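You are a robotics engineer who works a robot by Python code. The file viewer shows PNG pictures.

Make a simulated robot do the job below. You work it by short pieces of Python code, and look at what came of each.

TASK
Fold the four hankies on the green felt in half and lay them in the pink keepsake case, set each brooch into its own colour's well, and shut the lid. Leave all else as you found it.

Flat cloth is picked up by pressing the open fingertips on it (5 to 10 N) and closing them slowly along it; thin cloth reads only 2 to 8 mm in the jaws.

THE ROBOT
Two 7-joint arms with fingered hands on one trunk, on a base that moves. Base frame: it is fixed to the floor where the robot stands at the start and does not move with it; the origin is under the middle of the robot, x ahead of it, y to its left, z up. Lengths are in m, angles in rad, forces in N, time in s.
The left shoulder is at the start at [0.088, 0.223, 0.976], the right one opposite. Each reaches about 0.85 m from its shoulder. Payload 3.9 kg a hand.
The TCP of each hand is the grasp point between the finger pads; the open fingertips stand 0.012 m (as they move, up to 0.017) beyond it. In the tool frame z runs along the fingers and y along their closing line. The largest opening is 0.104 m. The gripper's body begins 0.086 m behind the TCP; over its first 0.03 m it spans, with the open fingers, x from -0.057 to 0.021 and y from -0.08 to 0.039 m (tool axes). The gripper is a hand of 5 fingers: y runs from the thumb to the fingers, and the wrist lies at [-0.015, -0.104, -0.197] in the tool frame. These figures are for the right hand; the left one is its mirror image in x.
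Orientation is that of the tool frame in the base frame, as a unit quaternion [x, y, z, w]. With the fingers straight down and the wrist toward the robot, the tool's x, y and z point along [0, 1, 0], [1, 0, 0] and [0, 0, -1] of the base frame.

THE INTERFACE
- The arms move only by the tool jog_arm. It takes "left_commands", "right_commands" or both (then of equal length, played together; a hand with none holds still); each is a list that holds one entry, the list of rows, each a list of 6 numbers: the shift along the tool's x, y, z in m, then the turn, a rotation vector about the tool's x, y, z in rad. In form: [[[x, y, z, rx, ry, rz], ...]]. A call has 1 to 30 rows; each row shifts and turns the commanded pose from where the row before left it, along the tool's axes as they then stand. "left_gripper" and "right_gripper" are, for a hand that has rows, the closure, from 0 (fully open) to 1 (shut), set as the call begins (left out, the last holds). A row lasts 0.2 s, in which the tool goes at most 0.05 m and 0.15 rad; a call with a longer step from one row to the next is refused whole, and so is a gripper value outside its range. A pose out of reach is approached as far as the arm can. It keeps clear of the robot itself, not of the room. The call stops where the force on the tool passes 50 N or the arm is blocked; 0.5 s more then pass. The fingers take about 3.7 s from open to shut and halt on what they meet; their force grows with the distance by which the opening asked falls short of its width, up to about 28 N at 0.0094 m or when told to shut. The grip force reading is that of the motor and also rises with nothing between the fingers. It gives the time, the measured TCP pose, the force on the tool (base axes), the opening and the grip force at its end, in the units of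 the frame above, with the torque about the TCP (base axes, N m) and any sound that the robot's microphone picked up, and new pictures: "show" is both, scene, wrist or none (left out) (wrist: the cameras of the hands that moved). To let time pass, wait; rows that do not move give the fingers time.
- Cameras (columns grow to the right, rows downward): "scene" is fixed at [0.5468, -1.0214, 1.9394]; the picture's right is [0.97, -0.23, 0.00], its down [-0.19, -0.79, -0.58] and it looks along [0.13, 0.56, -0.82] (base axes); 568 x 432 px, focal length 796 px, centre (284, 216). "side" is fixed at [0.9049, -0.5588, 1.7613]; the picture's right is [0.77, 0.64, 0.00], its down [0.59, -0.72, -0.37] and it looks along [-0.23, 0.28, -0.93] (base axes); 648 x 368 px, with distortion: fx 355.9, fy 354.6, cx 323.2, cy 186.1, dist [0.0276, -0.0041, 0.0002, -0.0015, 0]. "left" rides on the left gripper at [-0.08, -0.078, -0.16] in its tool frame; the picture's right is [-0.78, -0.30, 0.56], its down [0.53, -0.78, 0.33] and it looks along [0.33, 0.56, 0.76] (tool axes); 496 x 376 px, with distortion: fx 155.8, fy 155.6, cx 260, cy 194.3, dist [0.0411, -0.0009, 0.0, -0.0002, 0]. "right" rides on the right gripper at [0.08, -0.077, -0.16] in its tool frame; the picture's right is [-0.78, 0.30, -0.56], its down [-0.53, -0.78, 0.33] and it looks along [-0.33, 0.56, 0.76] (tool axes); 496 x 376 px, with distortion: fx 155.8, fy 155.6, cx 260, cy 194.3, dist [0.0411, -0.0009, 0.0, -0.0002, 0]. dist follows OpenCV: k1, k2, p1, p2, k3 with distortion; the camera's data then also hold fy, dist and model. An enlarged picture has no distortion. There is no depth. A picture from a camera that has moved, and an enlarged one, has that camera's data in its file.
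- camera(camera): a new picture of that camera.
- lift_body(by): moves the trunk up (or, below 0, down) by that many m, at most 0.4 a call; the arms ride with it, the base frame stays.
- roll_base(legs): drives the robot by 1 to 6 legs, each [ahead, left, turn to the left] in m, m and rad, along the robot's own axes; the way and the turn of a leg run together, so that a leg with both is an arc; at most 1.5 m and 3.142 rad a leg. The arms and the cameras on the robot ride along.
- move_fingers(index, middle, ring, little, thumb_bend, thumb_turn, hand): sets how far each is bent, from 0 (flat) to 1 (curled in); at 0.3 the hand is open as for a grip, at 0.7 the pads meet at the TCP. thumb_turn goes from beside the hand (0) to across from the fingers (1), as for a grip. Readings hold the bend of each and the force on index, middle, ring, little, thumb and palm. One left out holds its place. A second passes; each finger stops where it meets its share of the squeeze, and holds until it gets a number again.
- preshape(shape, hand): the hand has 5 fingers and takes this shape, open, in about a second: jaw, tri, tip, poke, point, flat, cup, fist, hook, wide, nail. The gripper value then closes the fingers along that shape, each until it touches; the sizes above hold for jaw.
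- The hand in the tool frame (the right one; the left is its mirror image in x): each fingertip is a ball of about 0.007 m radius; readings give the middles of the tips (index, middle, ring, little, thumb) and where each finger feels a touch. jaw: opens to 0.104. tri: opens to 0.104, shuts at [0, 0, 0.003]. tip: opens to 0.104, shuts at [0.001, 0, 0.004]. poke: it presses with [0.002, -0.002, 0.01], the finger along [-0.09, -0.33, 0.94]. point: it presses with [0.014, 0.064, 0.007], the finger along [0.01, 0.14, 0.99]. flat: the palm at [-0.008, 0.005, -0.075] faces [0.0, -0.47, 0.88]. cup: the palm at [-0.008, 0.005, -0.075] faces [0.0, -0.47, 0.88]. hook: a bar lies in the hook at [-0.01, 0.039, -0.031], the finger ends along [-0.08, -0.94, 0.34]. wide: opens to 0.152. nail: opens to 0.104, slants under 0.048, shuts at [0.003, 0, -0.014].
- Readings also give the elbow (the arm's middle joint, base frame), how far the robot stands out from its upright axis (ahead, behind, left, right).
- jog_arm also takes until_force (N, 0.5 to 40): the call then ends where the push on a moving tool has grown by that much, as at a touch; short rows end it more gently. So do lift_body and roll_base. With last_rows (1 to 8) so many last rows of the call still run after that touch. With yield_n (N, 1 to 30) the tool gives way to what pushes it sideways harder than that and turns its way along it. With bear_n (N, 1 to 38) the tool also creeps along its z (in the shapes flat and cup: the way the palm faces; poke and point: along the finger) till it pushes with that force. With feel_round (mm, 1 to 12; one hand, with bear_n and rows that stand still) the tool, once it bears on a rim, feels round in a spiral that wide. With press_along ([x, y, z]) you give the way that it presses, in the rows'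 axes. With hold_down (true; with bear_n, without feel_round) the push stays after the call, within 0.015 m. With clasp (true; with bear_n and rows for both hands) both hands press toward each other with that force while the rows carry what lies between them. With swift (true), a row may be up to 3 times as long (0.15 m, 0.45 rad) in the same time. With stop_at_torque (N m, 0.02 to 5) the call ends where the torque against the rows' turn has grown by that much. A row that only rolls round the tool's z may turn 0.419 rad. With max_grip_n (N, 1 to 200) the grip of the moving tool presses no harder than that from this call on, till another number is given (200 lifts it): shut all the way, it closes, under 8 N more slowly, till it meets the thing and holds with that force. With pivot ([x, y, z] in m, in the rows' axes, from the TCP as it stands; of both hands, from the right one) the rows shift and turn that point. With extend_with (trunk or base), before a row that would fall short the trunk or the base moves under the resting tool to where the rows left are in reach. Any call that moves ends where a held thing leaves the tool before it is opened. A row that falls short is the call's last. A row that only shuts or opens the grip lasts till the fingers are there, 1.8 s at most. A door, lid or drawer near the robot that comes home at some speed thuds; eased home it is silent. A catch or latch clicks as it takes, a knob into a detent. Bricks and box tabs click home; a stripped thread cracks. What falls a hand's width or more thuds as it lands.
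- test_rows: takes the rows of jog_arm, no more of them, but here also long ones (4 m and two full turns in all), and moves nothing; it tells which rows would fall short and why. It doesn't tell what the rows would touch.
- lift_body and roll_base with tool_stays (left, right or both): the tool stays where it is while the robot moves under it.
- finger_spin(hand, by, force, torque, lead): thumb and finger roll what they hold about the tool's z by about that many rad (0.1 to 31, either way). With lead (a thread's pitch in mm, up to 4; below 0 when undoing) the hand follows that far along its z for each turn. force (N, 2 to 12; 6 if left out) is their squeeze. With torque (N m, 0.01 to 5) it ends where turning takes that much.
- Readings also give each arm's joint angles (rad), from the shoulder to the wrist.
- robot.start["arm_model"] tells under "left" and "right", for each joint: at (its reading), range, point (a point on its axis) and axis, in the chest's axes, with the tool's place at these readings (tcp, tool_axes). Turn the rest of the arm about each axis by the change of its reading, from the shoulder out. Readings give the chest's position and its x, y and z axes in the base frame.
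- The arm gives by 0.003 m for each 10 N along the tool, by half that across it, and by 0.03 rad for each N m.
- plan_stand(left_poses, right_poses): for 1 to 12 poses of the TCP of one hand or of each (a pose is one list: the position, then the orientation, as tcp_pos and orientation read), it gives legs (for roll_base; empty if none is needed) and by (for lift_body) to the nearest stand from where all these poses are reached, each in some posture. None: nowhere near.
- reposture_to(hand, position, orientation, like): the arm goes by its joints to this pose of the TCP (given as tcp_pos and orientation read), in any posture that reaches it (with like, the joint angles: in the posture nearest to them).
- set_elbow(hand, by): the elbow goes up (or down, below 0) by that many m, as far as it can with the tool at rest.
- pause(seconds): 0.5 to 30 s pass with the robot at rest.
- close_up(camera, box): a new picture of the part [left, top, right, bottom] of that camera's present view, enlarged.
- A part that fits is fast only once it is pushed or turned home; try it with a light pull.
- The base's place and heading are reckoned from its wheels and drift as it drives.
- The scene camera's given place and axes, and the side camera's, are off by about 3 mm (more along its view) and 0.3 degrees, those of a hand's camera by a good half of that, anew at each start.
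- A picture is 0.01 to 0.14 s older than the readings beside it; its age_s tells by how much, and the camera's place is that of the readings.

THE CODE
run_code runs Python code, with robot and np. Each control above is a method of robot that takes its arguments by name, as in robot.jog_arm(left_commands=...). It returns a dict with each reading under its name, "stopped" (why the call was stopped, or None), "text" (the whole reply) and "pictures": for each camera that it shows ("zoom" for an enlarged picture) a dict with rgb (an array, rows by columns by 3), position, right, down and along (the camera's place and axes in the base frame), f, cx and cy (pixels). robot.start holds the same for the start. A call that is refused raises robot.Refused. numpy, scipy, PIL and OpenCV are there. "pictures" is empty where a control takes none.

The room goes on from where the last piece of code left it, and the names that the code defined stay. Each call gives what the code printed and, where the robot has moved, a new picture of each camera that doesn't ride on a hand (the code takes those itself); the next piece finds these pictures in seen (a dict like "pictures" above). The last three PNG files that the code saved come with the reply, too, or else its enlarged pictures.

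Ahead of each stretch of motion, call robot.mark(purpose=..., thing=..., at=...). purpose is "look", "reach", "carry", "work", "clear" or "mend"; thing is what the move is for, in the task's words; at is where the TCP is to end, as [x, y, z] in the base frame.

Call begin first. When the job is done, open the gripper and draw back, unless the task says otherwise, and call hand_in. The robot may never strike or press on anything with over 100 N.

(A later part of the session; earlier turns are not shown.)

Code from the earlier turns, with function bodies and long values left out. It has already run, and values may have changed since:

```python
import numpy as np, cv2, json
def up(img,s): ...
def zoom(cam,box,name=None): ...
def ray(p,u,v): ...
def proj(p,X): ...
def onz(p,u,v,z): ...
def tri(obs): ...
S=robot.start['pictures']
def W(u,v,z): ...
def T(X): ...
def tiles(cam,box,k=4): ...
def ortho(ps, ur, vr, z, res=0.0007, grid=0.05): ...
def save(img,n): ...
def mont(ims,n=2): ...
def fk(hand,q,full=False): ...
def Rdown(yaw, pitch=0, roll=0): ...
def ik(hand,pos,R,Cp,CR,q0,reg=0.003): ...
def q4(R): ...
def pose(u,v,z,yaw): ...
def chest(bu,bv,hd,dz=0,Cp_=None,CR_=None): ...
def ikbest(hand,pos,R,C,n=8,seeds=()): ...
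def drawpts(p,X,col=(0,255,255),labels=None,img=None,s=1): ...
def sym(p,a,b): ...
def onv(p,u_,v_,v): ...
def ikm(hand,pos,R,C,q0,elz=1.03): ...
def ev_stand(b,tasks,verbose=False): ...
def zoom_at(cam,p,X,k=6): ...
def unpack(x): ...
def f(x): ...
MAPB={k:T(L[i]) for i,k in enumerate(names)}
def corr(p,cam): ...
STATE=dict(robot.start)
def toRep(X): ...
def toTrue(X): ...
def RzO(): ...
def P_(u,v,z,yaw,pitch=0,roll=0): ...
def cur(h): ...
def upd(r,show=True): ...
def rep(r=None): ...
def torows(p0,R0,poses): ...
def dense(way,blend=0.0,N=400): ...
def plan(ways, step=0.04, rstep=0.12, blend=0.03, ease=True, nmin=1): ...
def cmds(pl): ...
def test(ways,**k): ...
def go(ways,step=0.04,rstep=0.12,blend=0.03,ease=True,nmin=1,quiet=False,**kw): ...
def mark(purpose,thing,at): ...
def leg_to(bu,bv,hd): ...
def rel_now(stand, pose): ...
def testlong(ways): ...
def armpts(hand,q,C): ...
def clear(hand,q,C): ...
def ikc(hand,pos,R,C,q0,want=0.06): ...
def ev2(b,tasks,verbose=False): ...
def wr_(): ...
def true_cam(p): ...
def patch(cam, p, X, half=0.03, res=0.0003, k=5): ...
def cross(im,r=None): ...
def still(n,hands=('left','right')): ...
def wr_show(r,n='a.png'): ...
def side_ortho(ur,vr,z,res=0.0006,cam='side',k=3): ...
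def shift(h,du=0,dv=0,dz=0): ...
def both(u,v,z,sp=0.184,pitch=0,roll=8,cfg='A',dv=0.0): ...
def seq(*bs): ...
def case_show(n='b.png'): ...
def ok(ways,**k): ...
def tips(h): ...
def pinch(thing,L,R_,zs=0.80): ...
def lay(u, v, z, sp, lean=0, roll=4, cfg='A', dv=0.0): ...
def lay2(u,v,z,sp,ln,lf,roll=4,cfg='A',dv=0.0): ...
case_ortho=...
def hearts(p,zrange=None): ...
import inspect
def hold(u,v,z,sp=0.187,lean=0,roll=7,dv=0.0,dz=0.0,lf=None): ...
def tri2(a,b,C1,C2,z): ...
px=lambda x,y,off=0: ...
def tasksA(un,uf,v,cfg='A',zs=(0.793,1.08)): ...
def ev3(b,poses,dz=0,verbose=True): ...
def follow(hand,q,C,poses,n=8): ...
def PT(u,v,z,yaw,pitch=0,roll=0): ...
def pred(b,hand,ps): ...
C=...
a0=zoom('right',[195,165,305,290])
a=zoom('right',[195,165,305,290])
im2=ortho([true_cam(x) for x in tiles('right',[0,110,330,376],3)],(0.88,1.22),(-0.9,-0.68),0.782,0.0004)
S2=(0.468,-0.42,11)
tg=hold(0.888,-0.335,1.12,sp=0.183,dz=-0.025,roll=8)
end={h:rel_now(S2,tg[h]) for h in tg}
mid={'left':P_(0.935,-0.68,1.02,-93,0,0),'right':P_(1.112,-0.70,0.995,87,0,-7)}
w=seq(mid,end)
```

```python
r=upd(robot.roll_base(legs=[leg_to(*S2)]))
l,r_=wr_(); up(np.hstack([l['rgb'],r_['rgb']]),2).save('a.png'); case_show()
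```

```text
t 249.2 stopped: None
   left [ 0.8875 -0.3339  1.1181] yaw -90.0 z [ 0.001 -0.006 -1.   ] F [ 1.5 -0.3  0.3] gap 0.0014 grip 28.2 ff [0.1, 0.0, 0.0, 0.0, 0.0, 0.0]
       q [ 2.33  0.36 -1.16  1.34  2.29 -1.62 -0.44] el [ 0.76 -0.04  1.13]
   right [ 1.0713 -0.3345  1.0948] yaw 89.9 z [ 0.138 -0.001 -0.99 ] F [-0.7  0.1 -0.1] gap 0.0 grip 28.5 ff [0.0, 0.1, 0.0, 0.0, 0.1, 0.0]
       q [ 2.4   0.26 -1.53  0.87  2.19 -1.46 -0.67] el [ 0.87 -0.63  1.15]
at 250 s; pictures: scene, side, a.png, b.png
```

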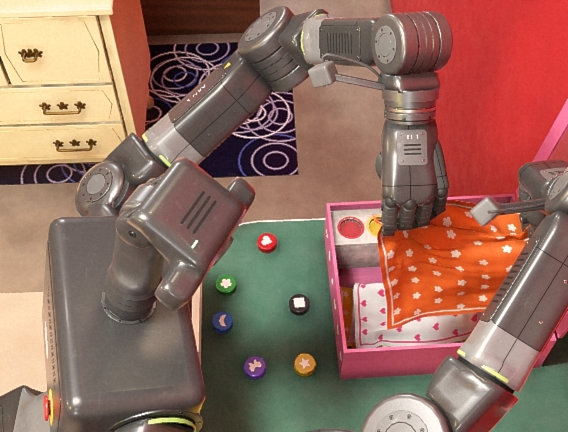

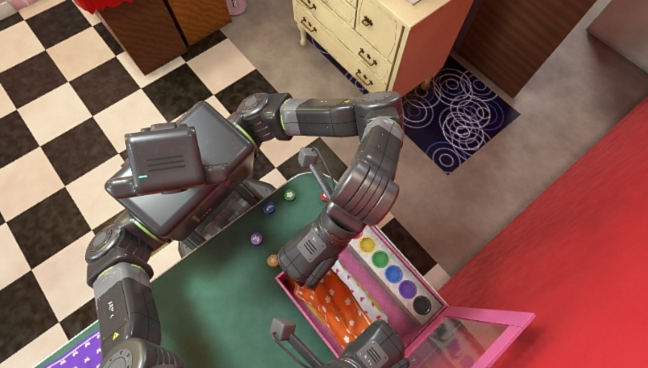

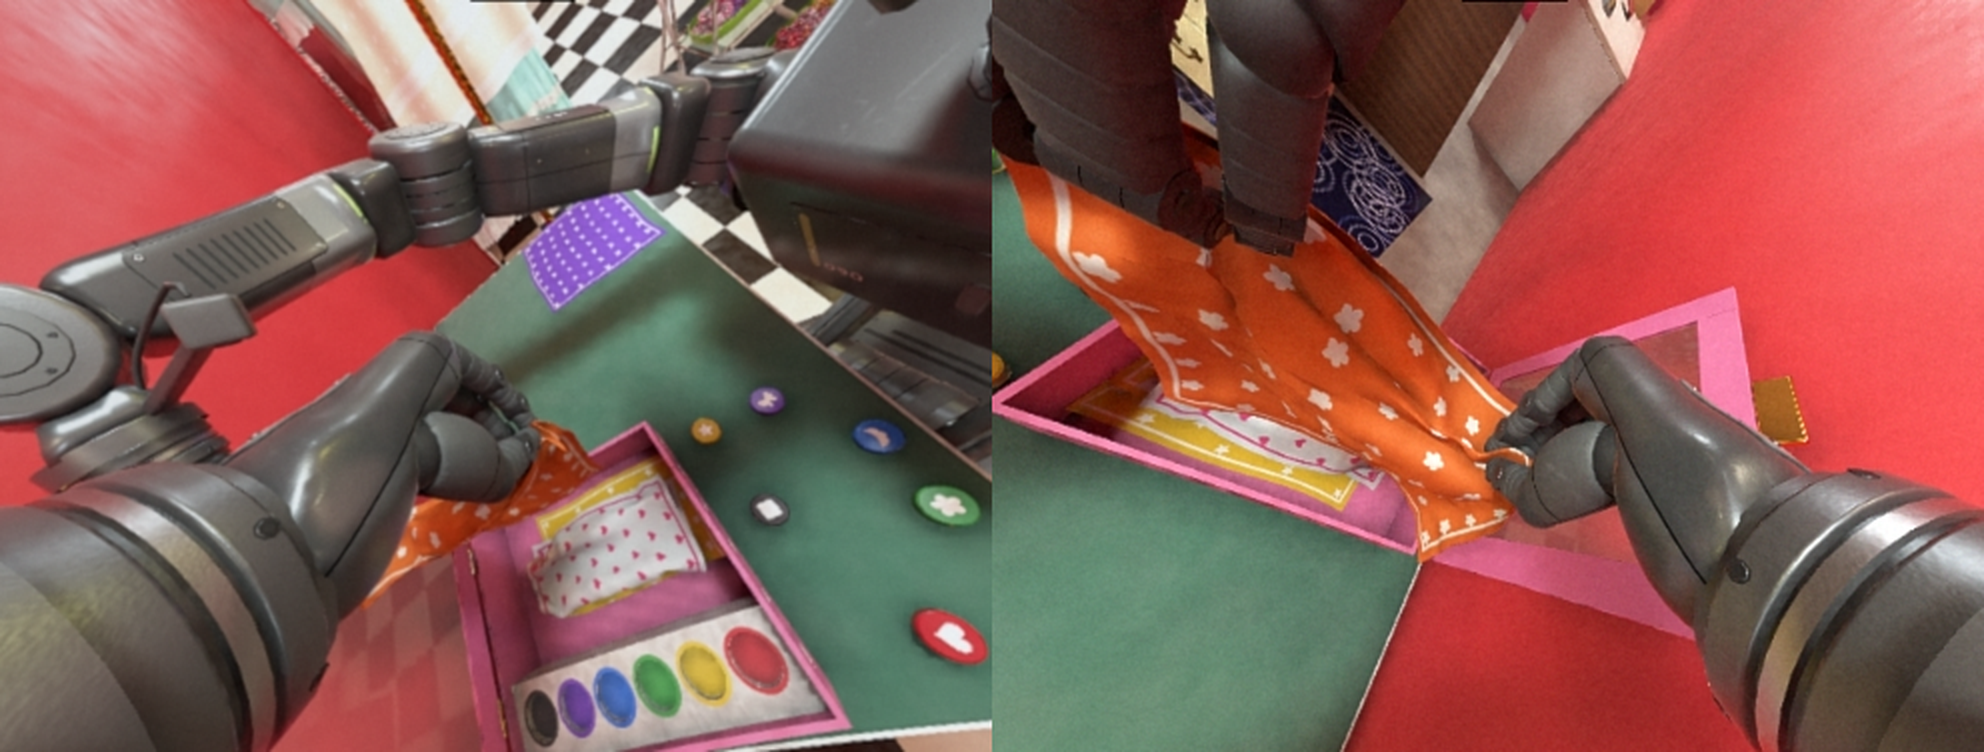

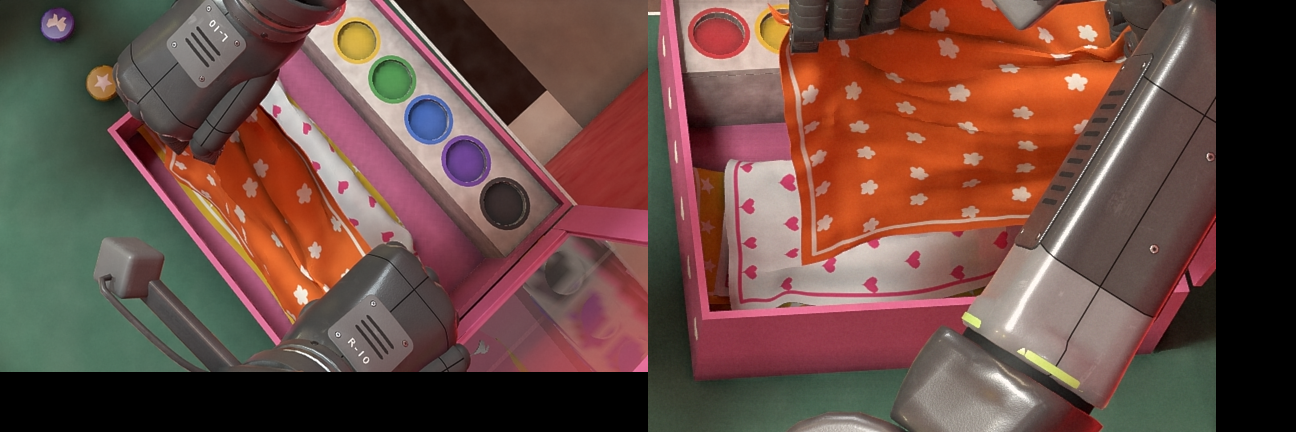

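```python
zs=zoom('scene',[370,195,545,335]); zr=zoom('right',[60,170,270,300]); zl=zoom('left',[170,200,320,315]); zd=zoom('side',[280,265,390,368])
save(mont([zs['rgb'],zr['rgb']]),'a.png'); save(mont([zl['rgb'],zd['rgb']]),'b.png')
pl=true_cam(robot.camera(camera='left')['pictures']['left'])
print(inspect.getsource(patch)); print(MAPB)
ims=[]
for nme in ('black','yellow','green','red'):
    ims.append(cross(patch('left',pl,np.array([*MAPB[nme][:2],0.794]))))
save(np.hstack(ims),'c.png')
```

```text
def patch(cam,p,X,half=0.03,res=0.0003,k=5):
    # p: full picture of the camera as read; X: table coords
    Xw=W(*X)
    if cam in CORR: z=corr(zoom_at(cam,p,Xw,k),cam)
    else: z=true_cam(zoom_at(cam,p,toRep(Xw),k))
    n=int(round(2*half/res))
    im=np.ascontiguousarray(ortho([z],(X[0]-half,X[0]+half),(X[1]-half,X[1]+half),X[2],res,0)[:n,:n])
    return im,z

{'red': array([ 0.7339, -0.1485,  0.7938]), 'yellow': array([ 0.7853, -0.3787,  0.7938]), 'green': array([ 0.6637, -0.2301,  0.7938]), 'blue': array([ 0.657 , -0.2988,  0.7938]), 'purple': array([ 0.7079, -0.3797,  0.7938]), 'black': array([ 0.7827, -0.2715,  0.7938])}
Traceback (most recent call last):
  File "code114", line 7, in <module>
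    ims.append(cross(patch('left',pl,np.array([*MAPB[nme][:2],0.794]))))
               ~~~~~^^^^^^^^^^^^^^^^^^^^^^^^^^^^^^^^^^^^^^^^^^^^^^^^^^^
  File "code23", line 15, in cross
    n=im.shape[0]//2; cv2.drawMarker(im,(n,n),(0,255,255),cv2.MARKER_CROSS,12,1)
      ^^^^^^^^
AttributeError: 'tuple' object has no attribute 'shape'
at 251 s; pictures: a.png, b.png
```

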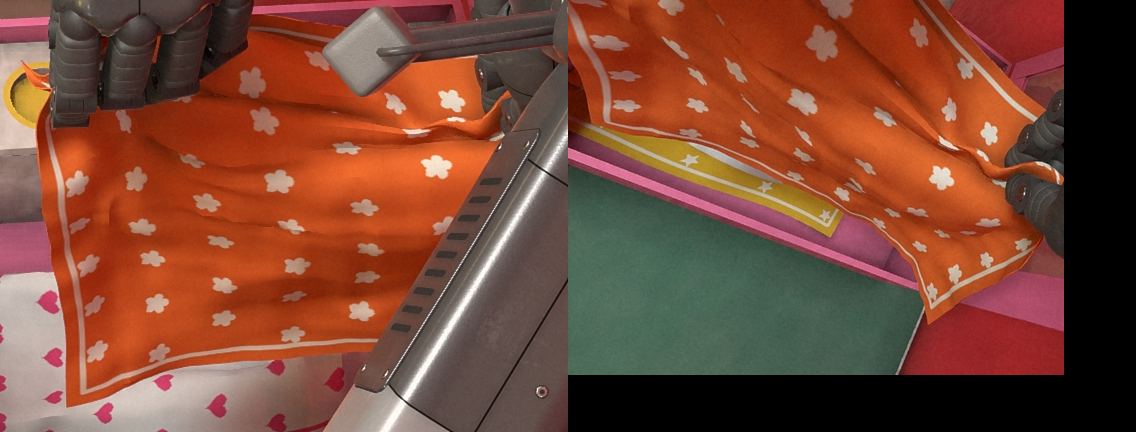

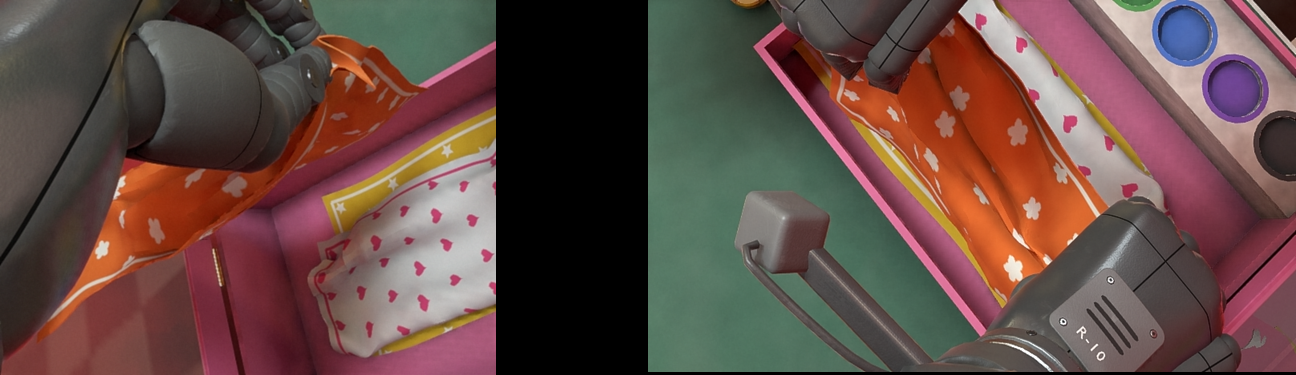

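```python
ims=[]
for nme in ('black','yellow','green','red'):
    ims.append(cross(patch('left',pl,np.array([*MAPB[nme][:2],0.794]))[0],0.017/0.0003))
save(np.hstack(ims),'c.png')
s_,h_,l_,d_=corr(zs,'scene'),true_cam(zr),true_cam(zl),corr(zd,'side')
for nm,obs in [('near bottom',[(s_,67,407),(h_,591-568,125),(l_,424,94)]),('fl near',[(s_,97,351),(h_,626-568,105)]),('fl 2',[(s_,160,353),(h_,691-568,134)]),('fl 4',[(s_,293,334),(h_,843-568,195)]),('flap fl',[(s_,451,101),(h_,989-568,132)]),('flap fl2',[(s_,395,103),(h_,950-568,109)]),('flap fl3',[(s_,251,83),(h_,838-568,3)])]:
    X,e=tri(obs); print(nm,T(X),e)
for v in (-0.35,-0.365,-0.38): print('far bottom',onv(h_,928-568,325,v))
```

```text
near bottom [ 0.9027 -0.3811  0.9118] [1.6, 1.9, 2.9]
fl near [ 0.9125 -0.3705  0.9457] [0.2, 0.2]
fl 2 [ 0.9432 -0.368   0.9366] [0.4, 0.4]
fl 4 [ 1.0234 -0.3584  0.9312] [15.7, 15.7]
flap fl [ 1.053  -0.3284  1.0784] [0.3, 0.3]
flap fl2 [ 1.0258 -0.3345  1.0871] [0.0, 0.0]
flap fl3 [ 0.9635 -0.3311  1.1001] [0.4, 0.4]
far bottom [-11.0946  -0.35    22.8612]
far bottom [-8.285  -0.365  17.8271]
far bottom [-5.4754 -0.38   12.7931]
at 251 s; pictures: c.png
```

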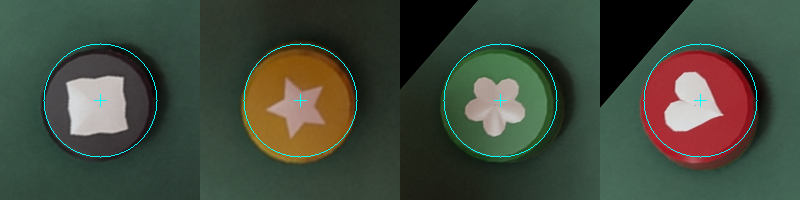

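```python
for z in (0.90,0.92,0.94): print(z,onz(h_,928-568,325,z))
zr2=zoom('right',[60,170,270,300]); zs2=zoom('scene',[370,195,545,335])
save(mont([zs2['rgb'],zr2['rgb']]),'a.png')
```

```text
0.9 [ 1.064  -0.6259  0.9   ]
0.92 [ 1.053  -0.6237  0.92  ]
0.94 [ 1.0421 -0.6216  0.94  ]
at 251 s; pictures: a.png
```

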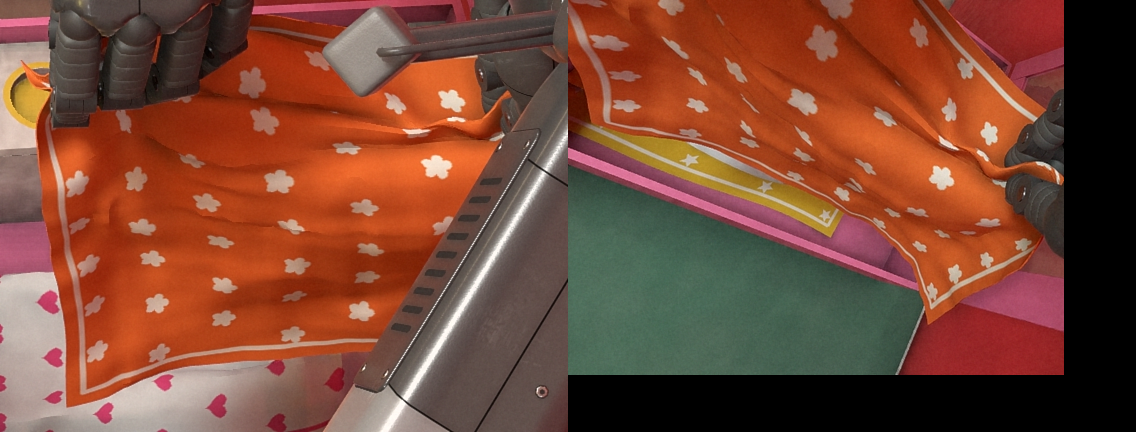

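```python
w=seq(hold(0.886,-0.285,1.07,sp=0.180,dz=-0.04,lean=-6,roll=7,dv=0.004),hold(0.886,-0.232,1.032,sp=0.178,dz=-0.047,lean=-12,roll=6,dv=0.008))
if ok(w,step=0.015,blend=0.02):
    mark('carry','orange hanky',toTrue(w['right'][-1][0]))
    r=go(w,step=0.015,blend=0.02,show='wrist'); wr_show(r)
    zs=zoom('scene',[340,180,545,335]); zr=zoom('right',[60,150,290,310]); zl=zoom('left',[170,200,330,330]); zd=zoom('side',[290,235,420,360])
    save(mont([zs['rgb'],zr['rgb']]),'b.png'); save(mont([zl['rgb'],zd['rgb']]),'c.png')
```

```text
t 254.1 stopped: None
   left joints allow a turn about the tool's z of: [1.047, -3.665] | right joints allow a turn about the tool's z of: [1.222, -0.698]
   left [ 0.8867 -0.2326  1.0321] yaw -90.3 z [ 0.005  0.204 -0.979] F [ 1.1 -0.8  0.3] gap 0.0014 grip 27.4 ff [0.0, 0.0, 0.0, 0.0, 0.1, 0.0]
       q [ 2.22  0.59 -1.23  1.57  2.18 -1.73 -0.54] el [0.73 0.03 1.09]
   right [ 1.0639 -0.2244  0.9849] yaw 89.8 z [ 0.102  0.204 -0.974] F [-0.8 -0.1  0. ] gap 0.0 grip 28.2 ff [0.0, 0.0, 0.0, 0.0, 0.1, 0.0]
       q [ 2.16  0.23 -1.52  1.1   2.12 -1.01 -0.55] el [ 0.9  -0.62  1.08]
at 254 s; pictures: scene, side, a.png, b.png, c.png
```

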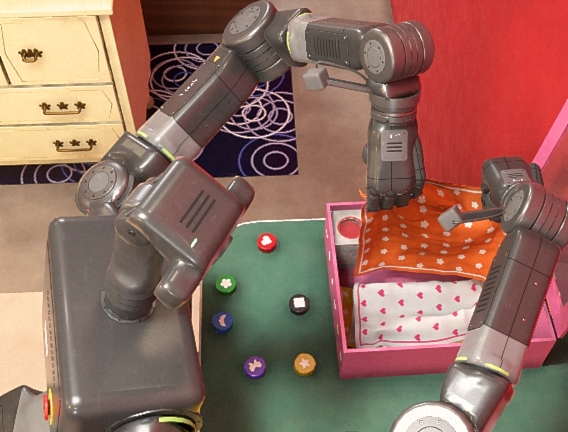

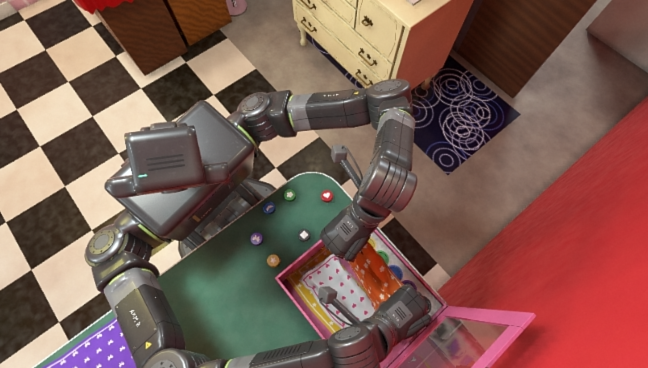

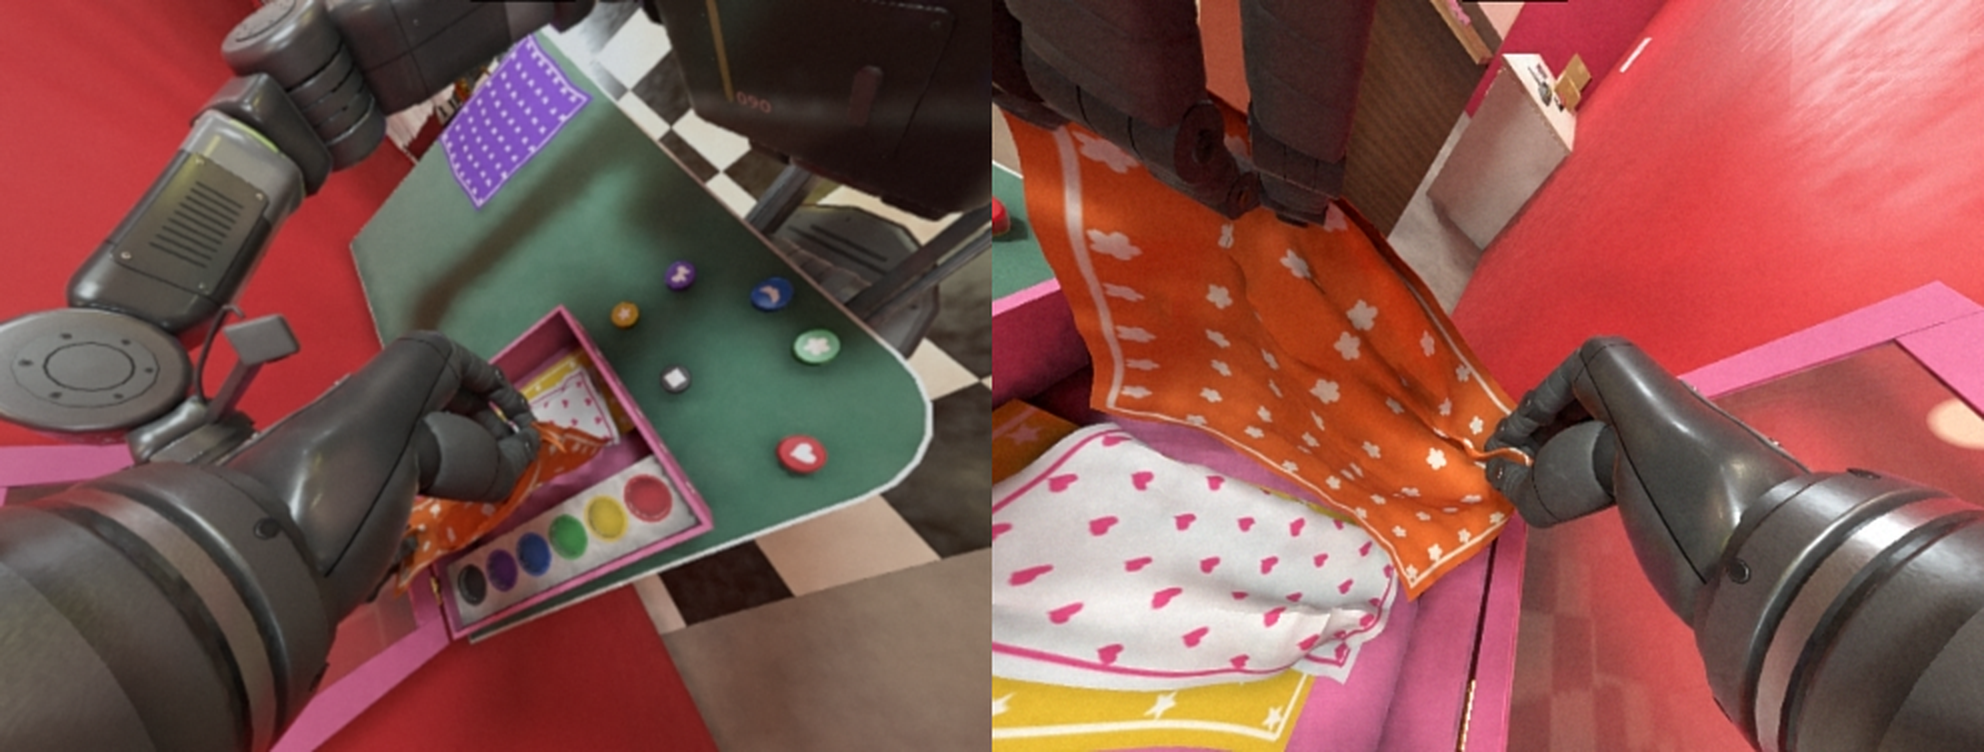

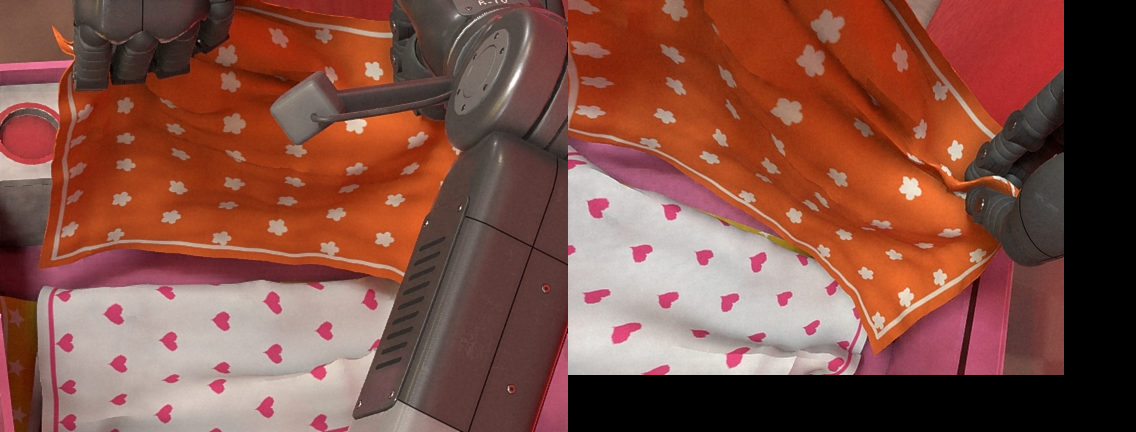

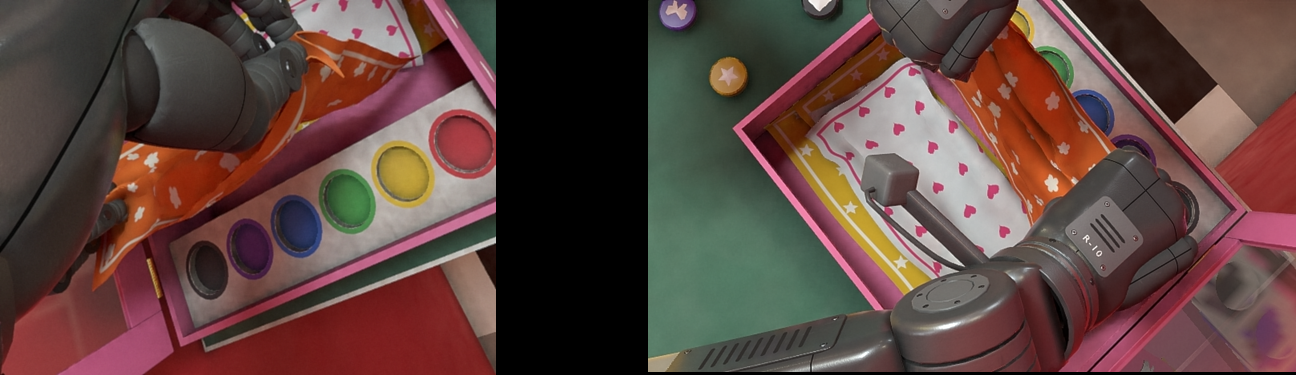

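```python
s_,h_,l_,d_=corr(zs,'scene'),true_cam(zr),true_cam(zl),corr(zd,'side')
X,e=tri([(s_,40,267),(l_,424,60)]); print('near bottom',T(X),e)
A=[(68,230),(114,236),(171,217),(222,238),(276,227),(330,247),(385,238),(393,210),(336,214)]
B=[(592,113),(650,143),(673,132),(709,157),(762,190),(749,170),(795,215),(812,205),(823,251),(867,273),(878,320),(906,297),(914,257),(940,276),(882,226),(924,245),(764,175)]
for a in A:
    o=sorted([(sum(tri([(s_,*a),(h_,b[0]-568,b[1])])[1]),b) for b in B])[:2]
    print(a,[(b,T(tri([(s_,*a),(h_,b[0]-568,b[1])])[0]).round(3),e) for e,b in o])
for z in (0.81,0.825,0.84): print(z,T(onz(h_,876-568,355,z)))
```

```text
near bottom [ 0.8735 -0.2367  0.8145] [1.2, 1.2]
(68, 230) [((592, 113), array([ 0.889, -0.233,  0.848]), 1.0), ((673, 132), array([ 0.905, -0.181,  0.757]), 10.4)]
(114, 236) [((650, 143), array([ 0.917, -0.231,  0.837]), 0.0), ((673, 132), array([ 0.919, -0.213,  0.814]), 7.4)]
(171, 217) [((709, 157), array([ 0.948, -0.231,  0.857]), 0.8), ((650, 143), array([ 0.934, -0.263,  0.916]), 9.2)]
(222, 238) [((762, 190), array([ 0.986, -0.217,  0.808]), 1.0), ((764, 175), array([ 0.985, -0.206,  0.797]), 11.8)]
(276, 227) [((795, 215), array([ 1.009, -0.239,  0.854]), 0.6), ((812, 205), array([ 1.023, -0.207,  0.801]), 3.0)]
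(330, 247) [((823, 251), array([ 1.038, -0.251,  0.85 ]), 0.6), ((867, 273), array([ 1.038, -0.275,  0.904]), 29.4)]
(385, 238) [((867, 273), array([ 1.065, -0.26 ,  0.872]), 0.6), ((882, 226), array([ 1.118, -0.162,  0.714]), 8.6)]
(393, 210) [((878, 320), array([ 1.041, -0.301,  0.967]), 2.4), ((882, 226), array([ 1.098, -0.189,  0.786]), 4.8)]
(336, 214) [((823, 251), array([ 1.023, -0.272,  0.92 ]), 5.6), ((867, 273), array([ 1.026, -0.286,  0.949]), 17.6)]
0.81 [ 1.1211 -0.2916  0.81  ]
0.825 [ 1.1137 -0.2936  0.825 ]
0.84 [ 1.1063 -0.2955  0.84  ]
at 254 s; pictures: none, as the robot has not moved
```

```python
w=seq(hold(0.885,-0.226,1.003,sp=0.177,dz=-0.048,lean=-12,roll=6,dv=0.016),
      hold(0.885,-0.252,0.977,sp=0.178,dz=-0.045,lean=-9,roll=6,dv=0.012),
      hold(0.885,-0.302,0.937,sp=0.180,dz=-0.040,lean=-3,roll=6,dv=0.008),
      hold(0.885,-0.350,0.897,sp=0.181,dz=-0.032,lean=3,roll=5,dv=0.008))
if ok(w,step=0.012,blend=0.012):
    mark('work','orange hanky',toTrue(w['right'][-1][0]))
    r=go(w,step=0.012,blend=0.012,show='wrist'); wr_show(r); case_ortho(0.797)
    save(ortho([true_cam(x) for x in tiles('left',[130,190,370,376],3)],(0.82,1.16),(-0.42,-0.18),0.797,0.0004),'b.png')
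```

```text
t 258.6 stopped: None
   left joints allow a turn about the tool's z of: [2.618, -3.84] | right joints allow a turn about the tool's z of: [1.571, -1.222]
   left [ 0.8845 -0.3505  0.8963] yaw -89.9 z [-0.001 -0.048 -0.999] F [ 1.1 -0.7  0.5] gap 0.0013 grip 28.0 ff [0.1, 0.0, 0.0, 0.0, 0.1, 0.0]
       q [ 1.92  0.55 -1.3   1.87  2.   -1.21 -0.42] el [0.76 0.02 1.  ]
   right [ 1.0662 -0.3423  0.865 ] yaw 90.1 z [ 0.091 -0.051 -0.994] F [-0.4  0.1 -0.2] gap 0.0 grip 28.1 ff [0.1, 0.0, 0.0, 0.1, 0.1, 0.0]
       q [ 2.1   0.47 -1.69  1.38  2.02 -1.05 -0.56] el [ 0.9  -0.7   1.05]
at 259 s; pictures: scene, side, a.png, c.png, b.png
```

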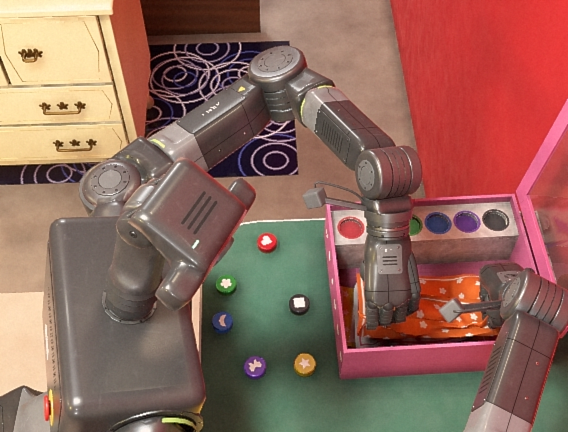

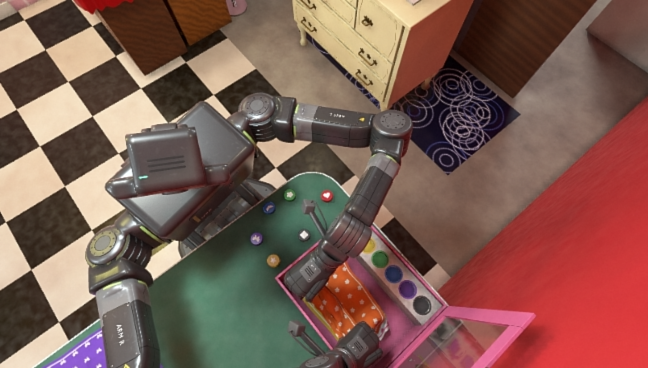

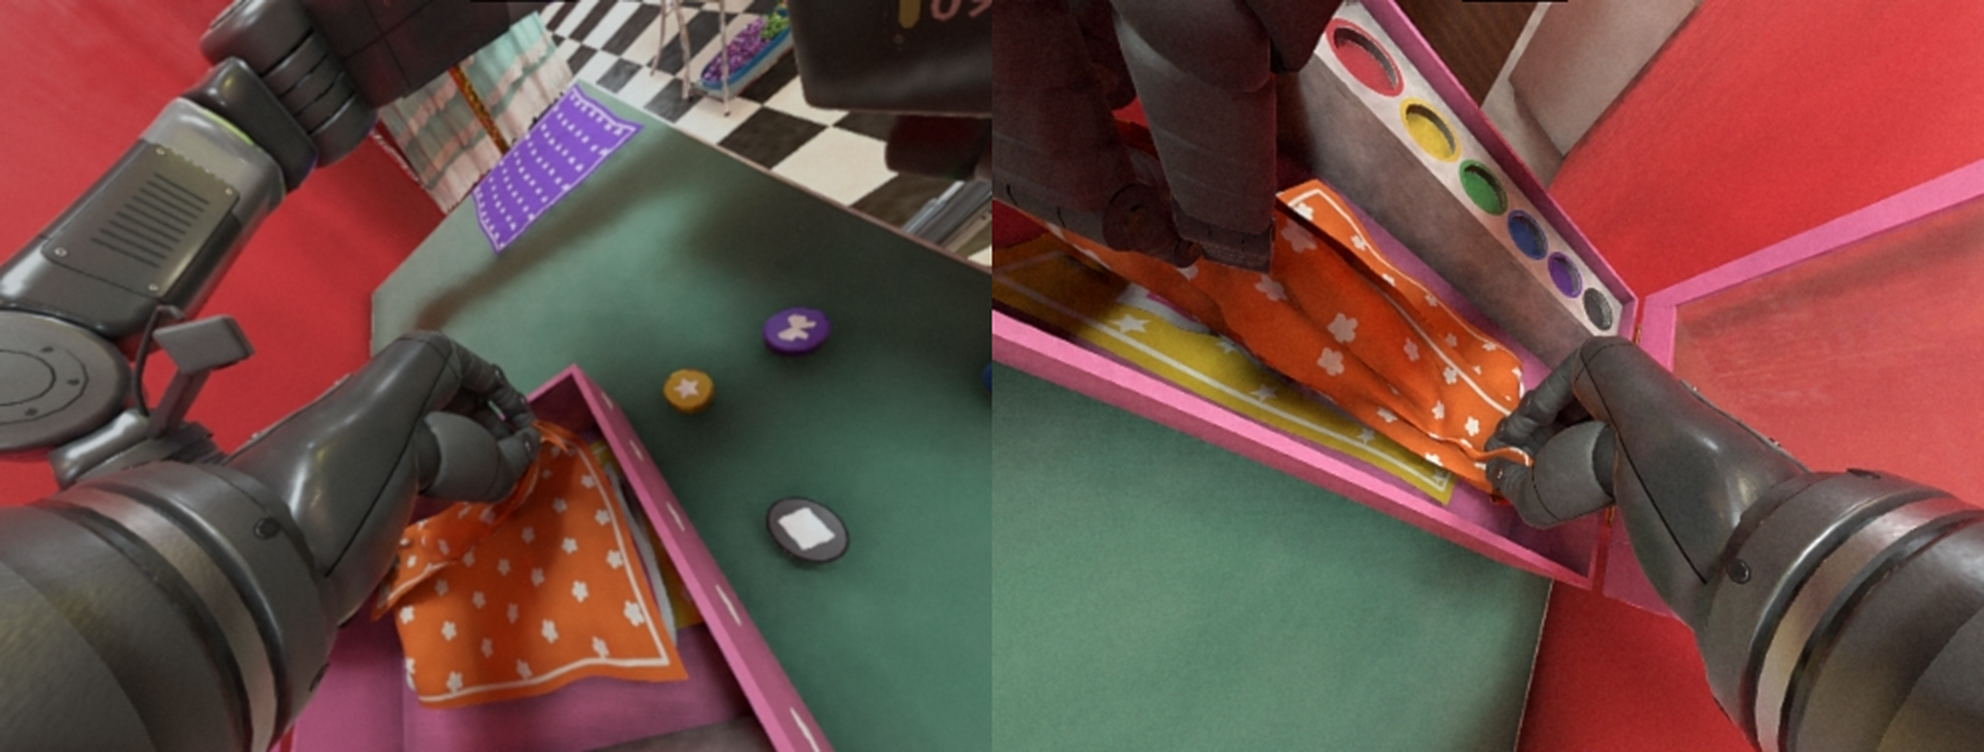

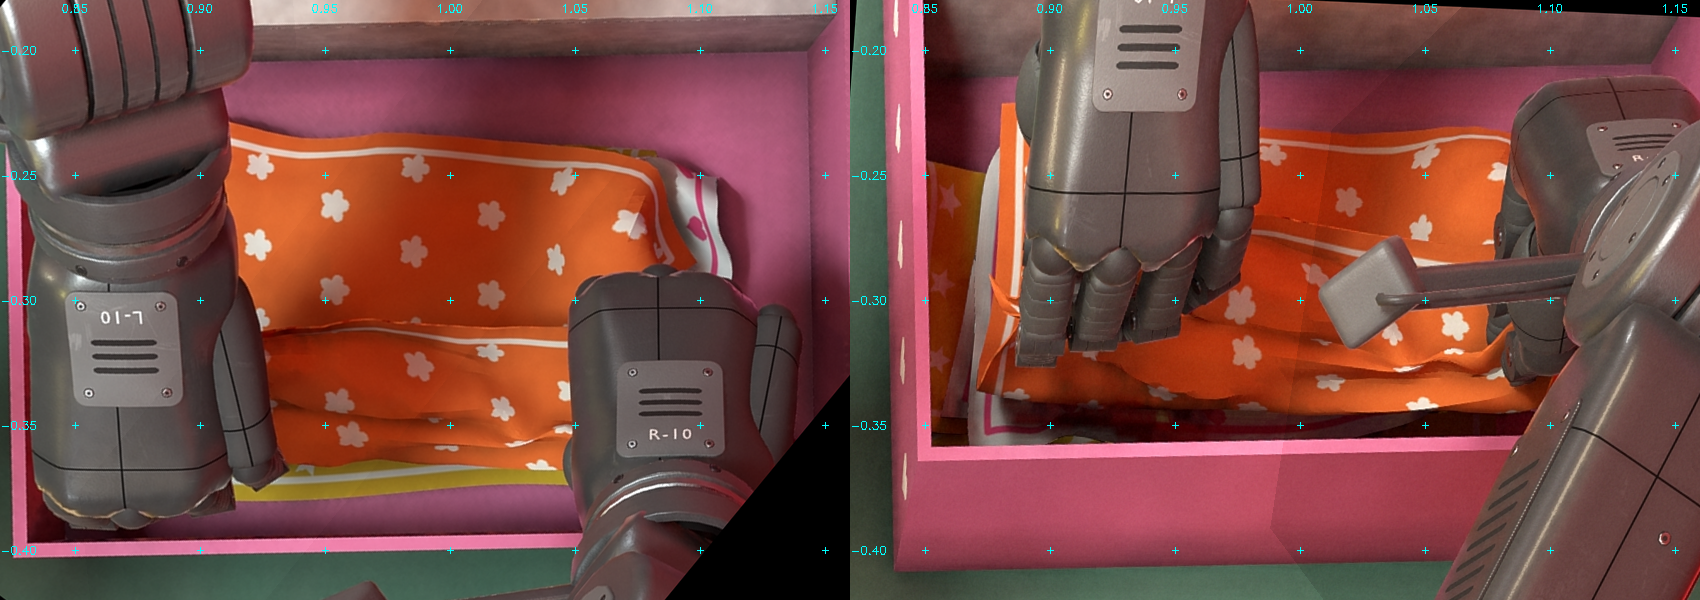

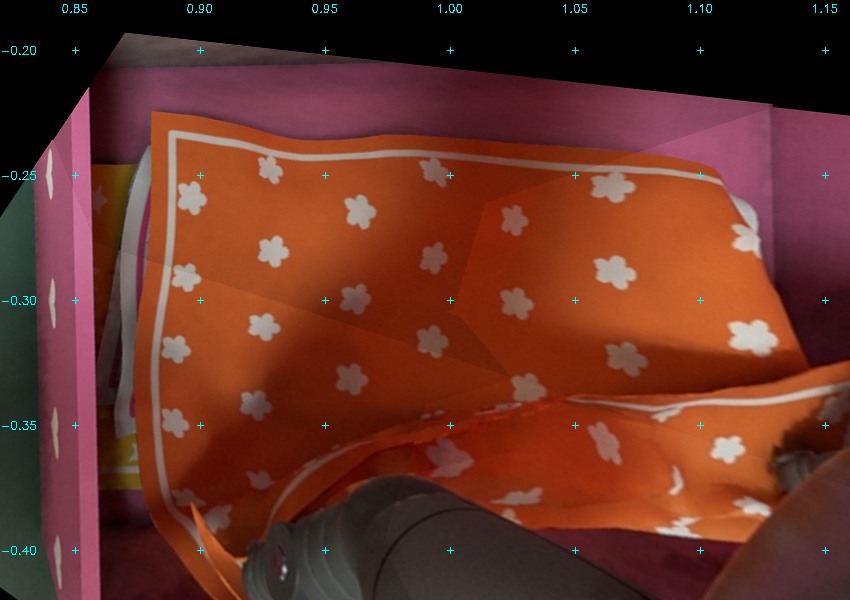

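```python
a=zoom_at('side',S['side'],W(1.08,-0.27,0.8),8); b=zoom('right',[235,155,295,215]); c=zoom('left',[180,290,250,365]); e=zoom_at('scene',S['scene'],W(1.07,-0.26,0.8),8)
save(mont([a['rgb'],b['rgb'],c['rgb'],e['rgb']]),'a.png')
```

```text
at 259 s; pictures: a.png
```

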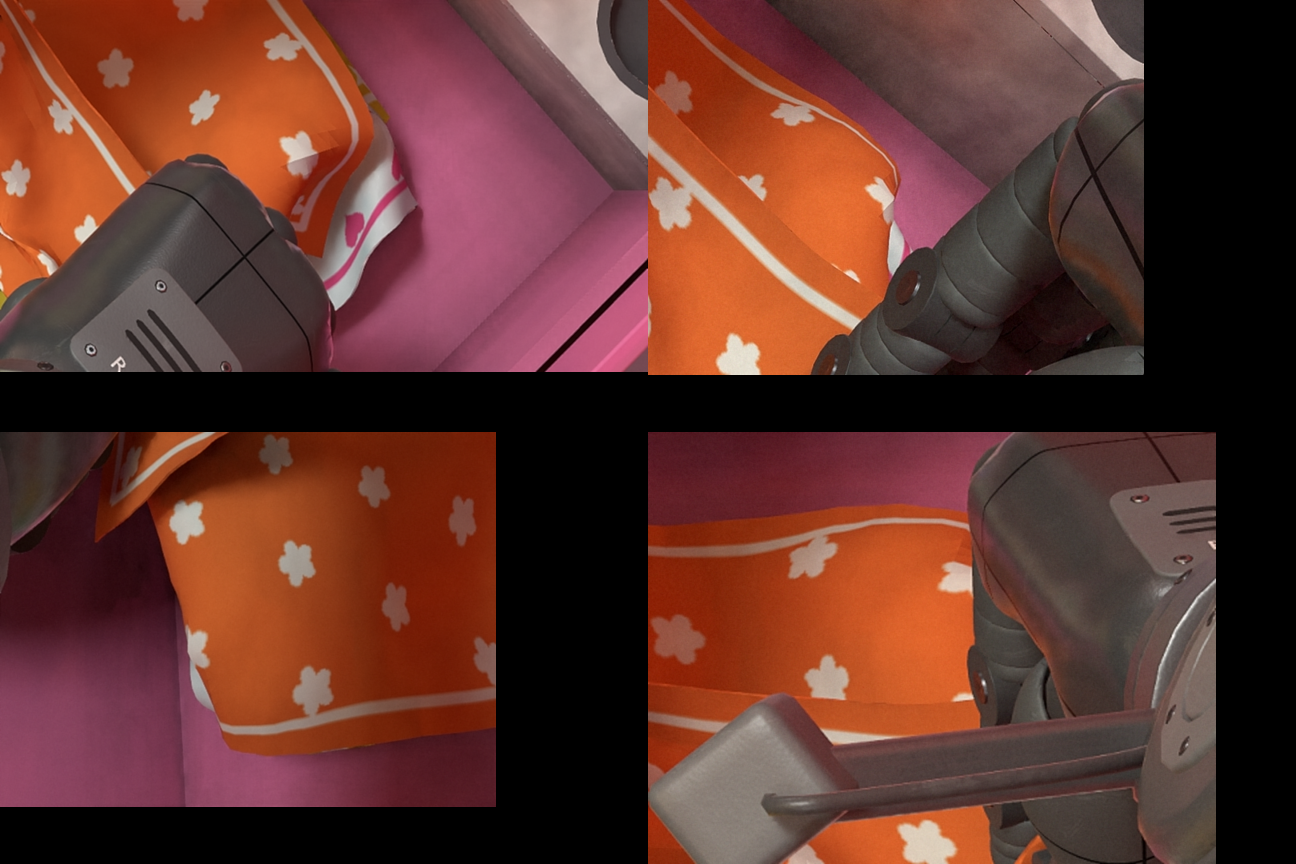

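```python
def hold2(u,v,z,sp,dz,lean,roll,dv,yr):
    return {'left':P_(u,v,z,-90,-lean,0),'right':P_(u+sp,v+dv,z+dz,yr,lean,-roll)}
w=seq(hold2(0.885,-0.305,0.945,0.180,-0.036,-3,6,0.010,94),
      hold2(0.884,-0.255,0.995,0.178,-0.042,-9,8,0.018,103),
      hold2(0.882,-0.228,1.025,0.175,-0.046,-12,10,0.028,111))
if ok(w,step=0.016,blend=0.015,rstep=0.06):
    mark('mend','orange hanky',toTrue(w['right'][-1][0]))
    r=go(w,step=0.016,blend=0.015,rstep=0.06,show='wrist'); wr_show(r)
    zs=zoom('scene',[340,180,545,335]); zr=zoom('right',[30,130,290,330]); zl=zoom('left',[170,200,330,330]); zd=zoom('side',[290,235,420,360])
    save(mont([zs['rgb'],zr['rgb']]),'b.png'); save(mont([zl['rgb'],zd['rgb']]),'c.png')
```

```text
t 261.8 stopped: None
   left joints allow a turn about the tool's z of: [1.047, -3.84] | right joints allow a turn about the tool's z of: [1.571, -0.175]
   left [ 0.8826 -0.2271  1.0245] yaw -90.0 z [-0.004  0.206 -0.979] F [ 1.3 -0.4 -0.2] gap 0.0013 grip 28.0 ff [0.0, 0.0, 0.0, 0.0, 0.0, 0.0]
       q [ 2.21  0.61 -1.23  1.61  2.19 -1.72 -0.53] el [0.73 0.03 1.08]
   right [ 1.0573 -0.1993  0.979 ] yaw 111.2 z [ 0.087  0.258 -0.962] F [-1.1 -0.2  0.2] gap 0.0 grip 28.0 ff [0.1, 0.0, 0.0, 0.0, 0.1, 0.1]
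       q [ 2.09  0.07 -1.4   0.82  2.24 -1.24 -1.03] el [ 0.91 -0.57  1.06]
at 263 s; pictures: scene, side, a.png, b.png, c.png
```

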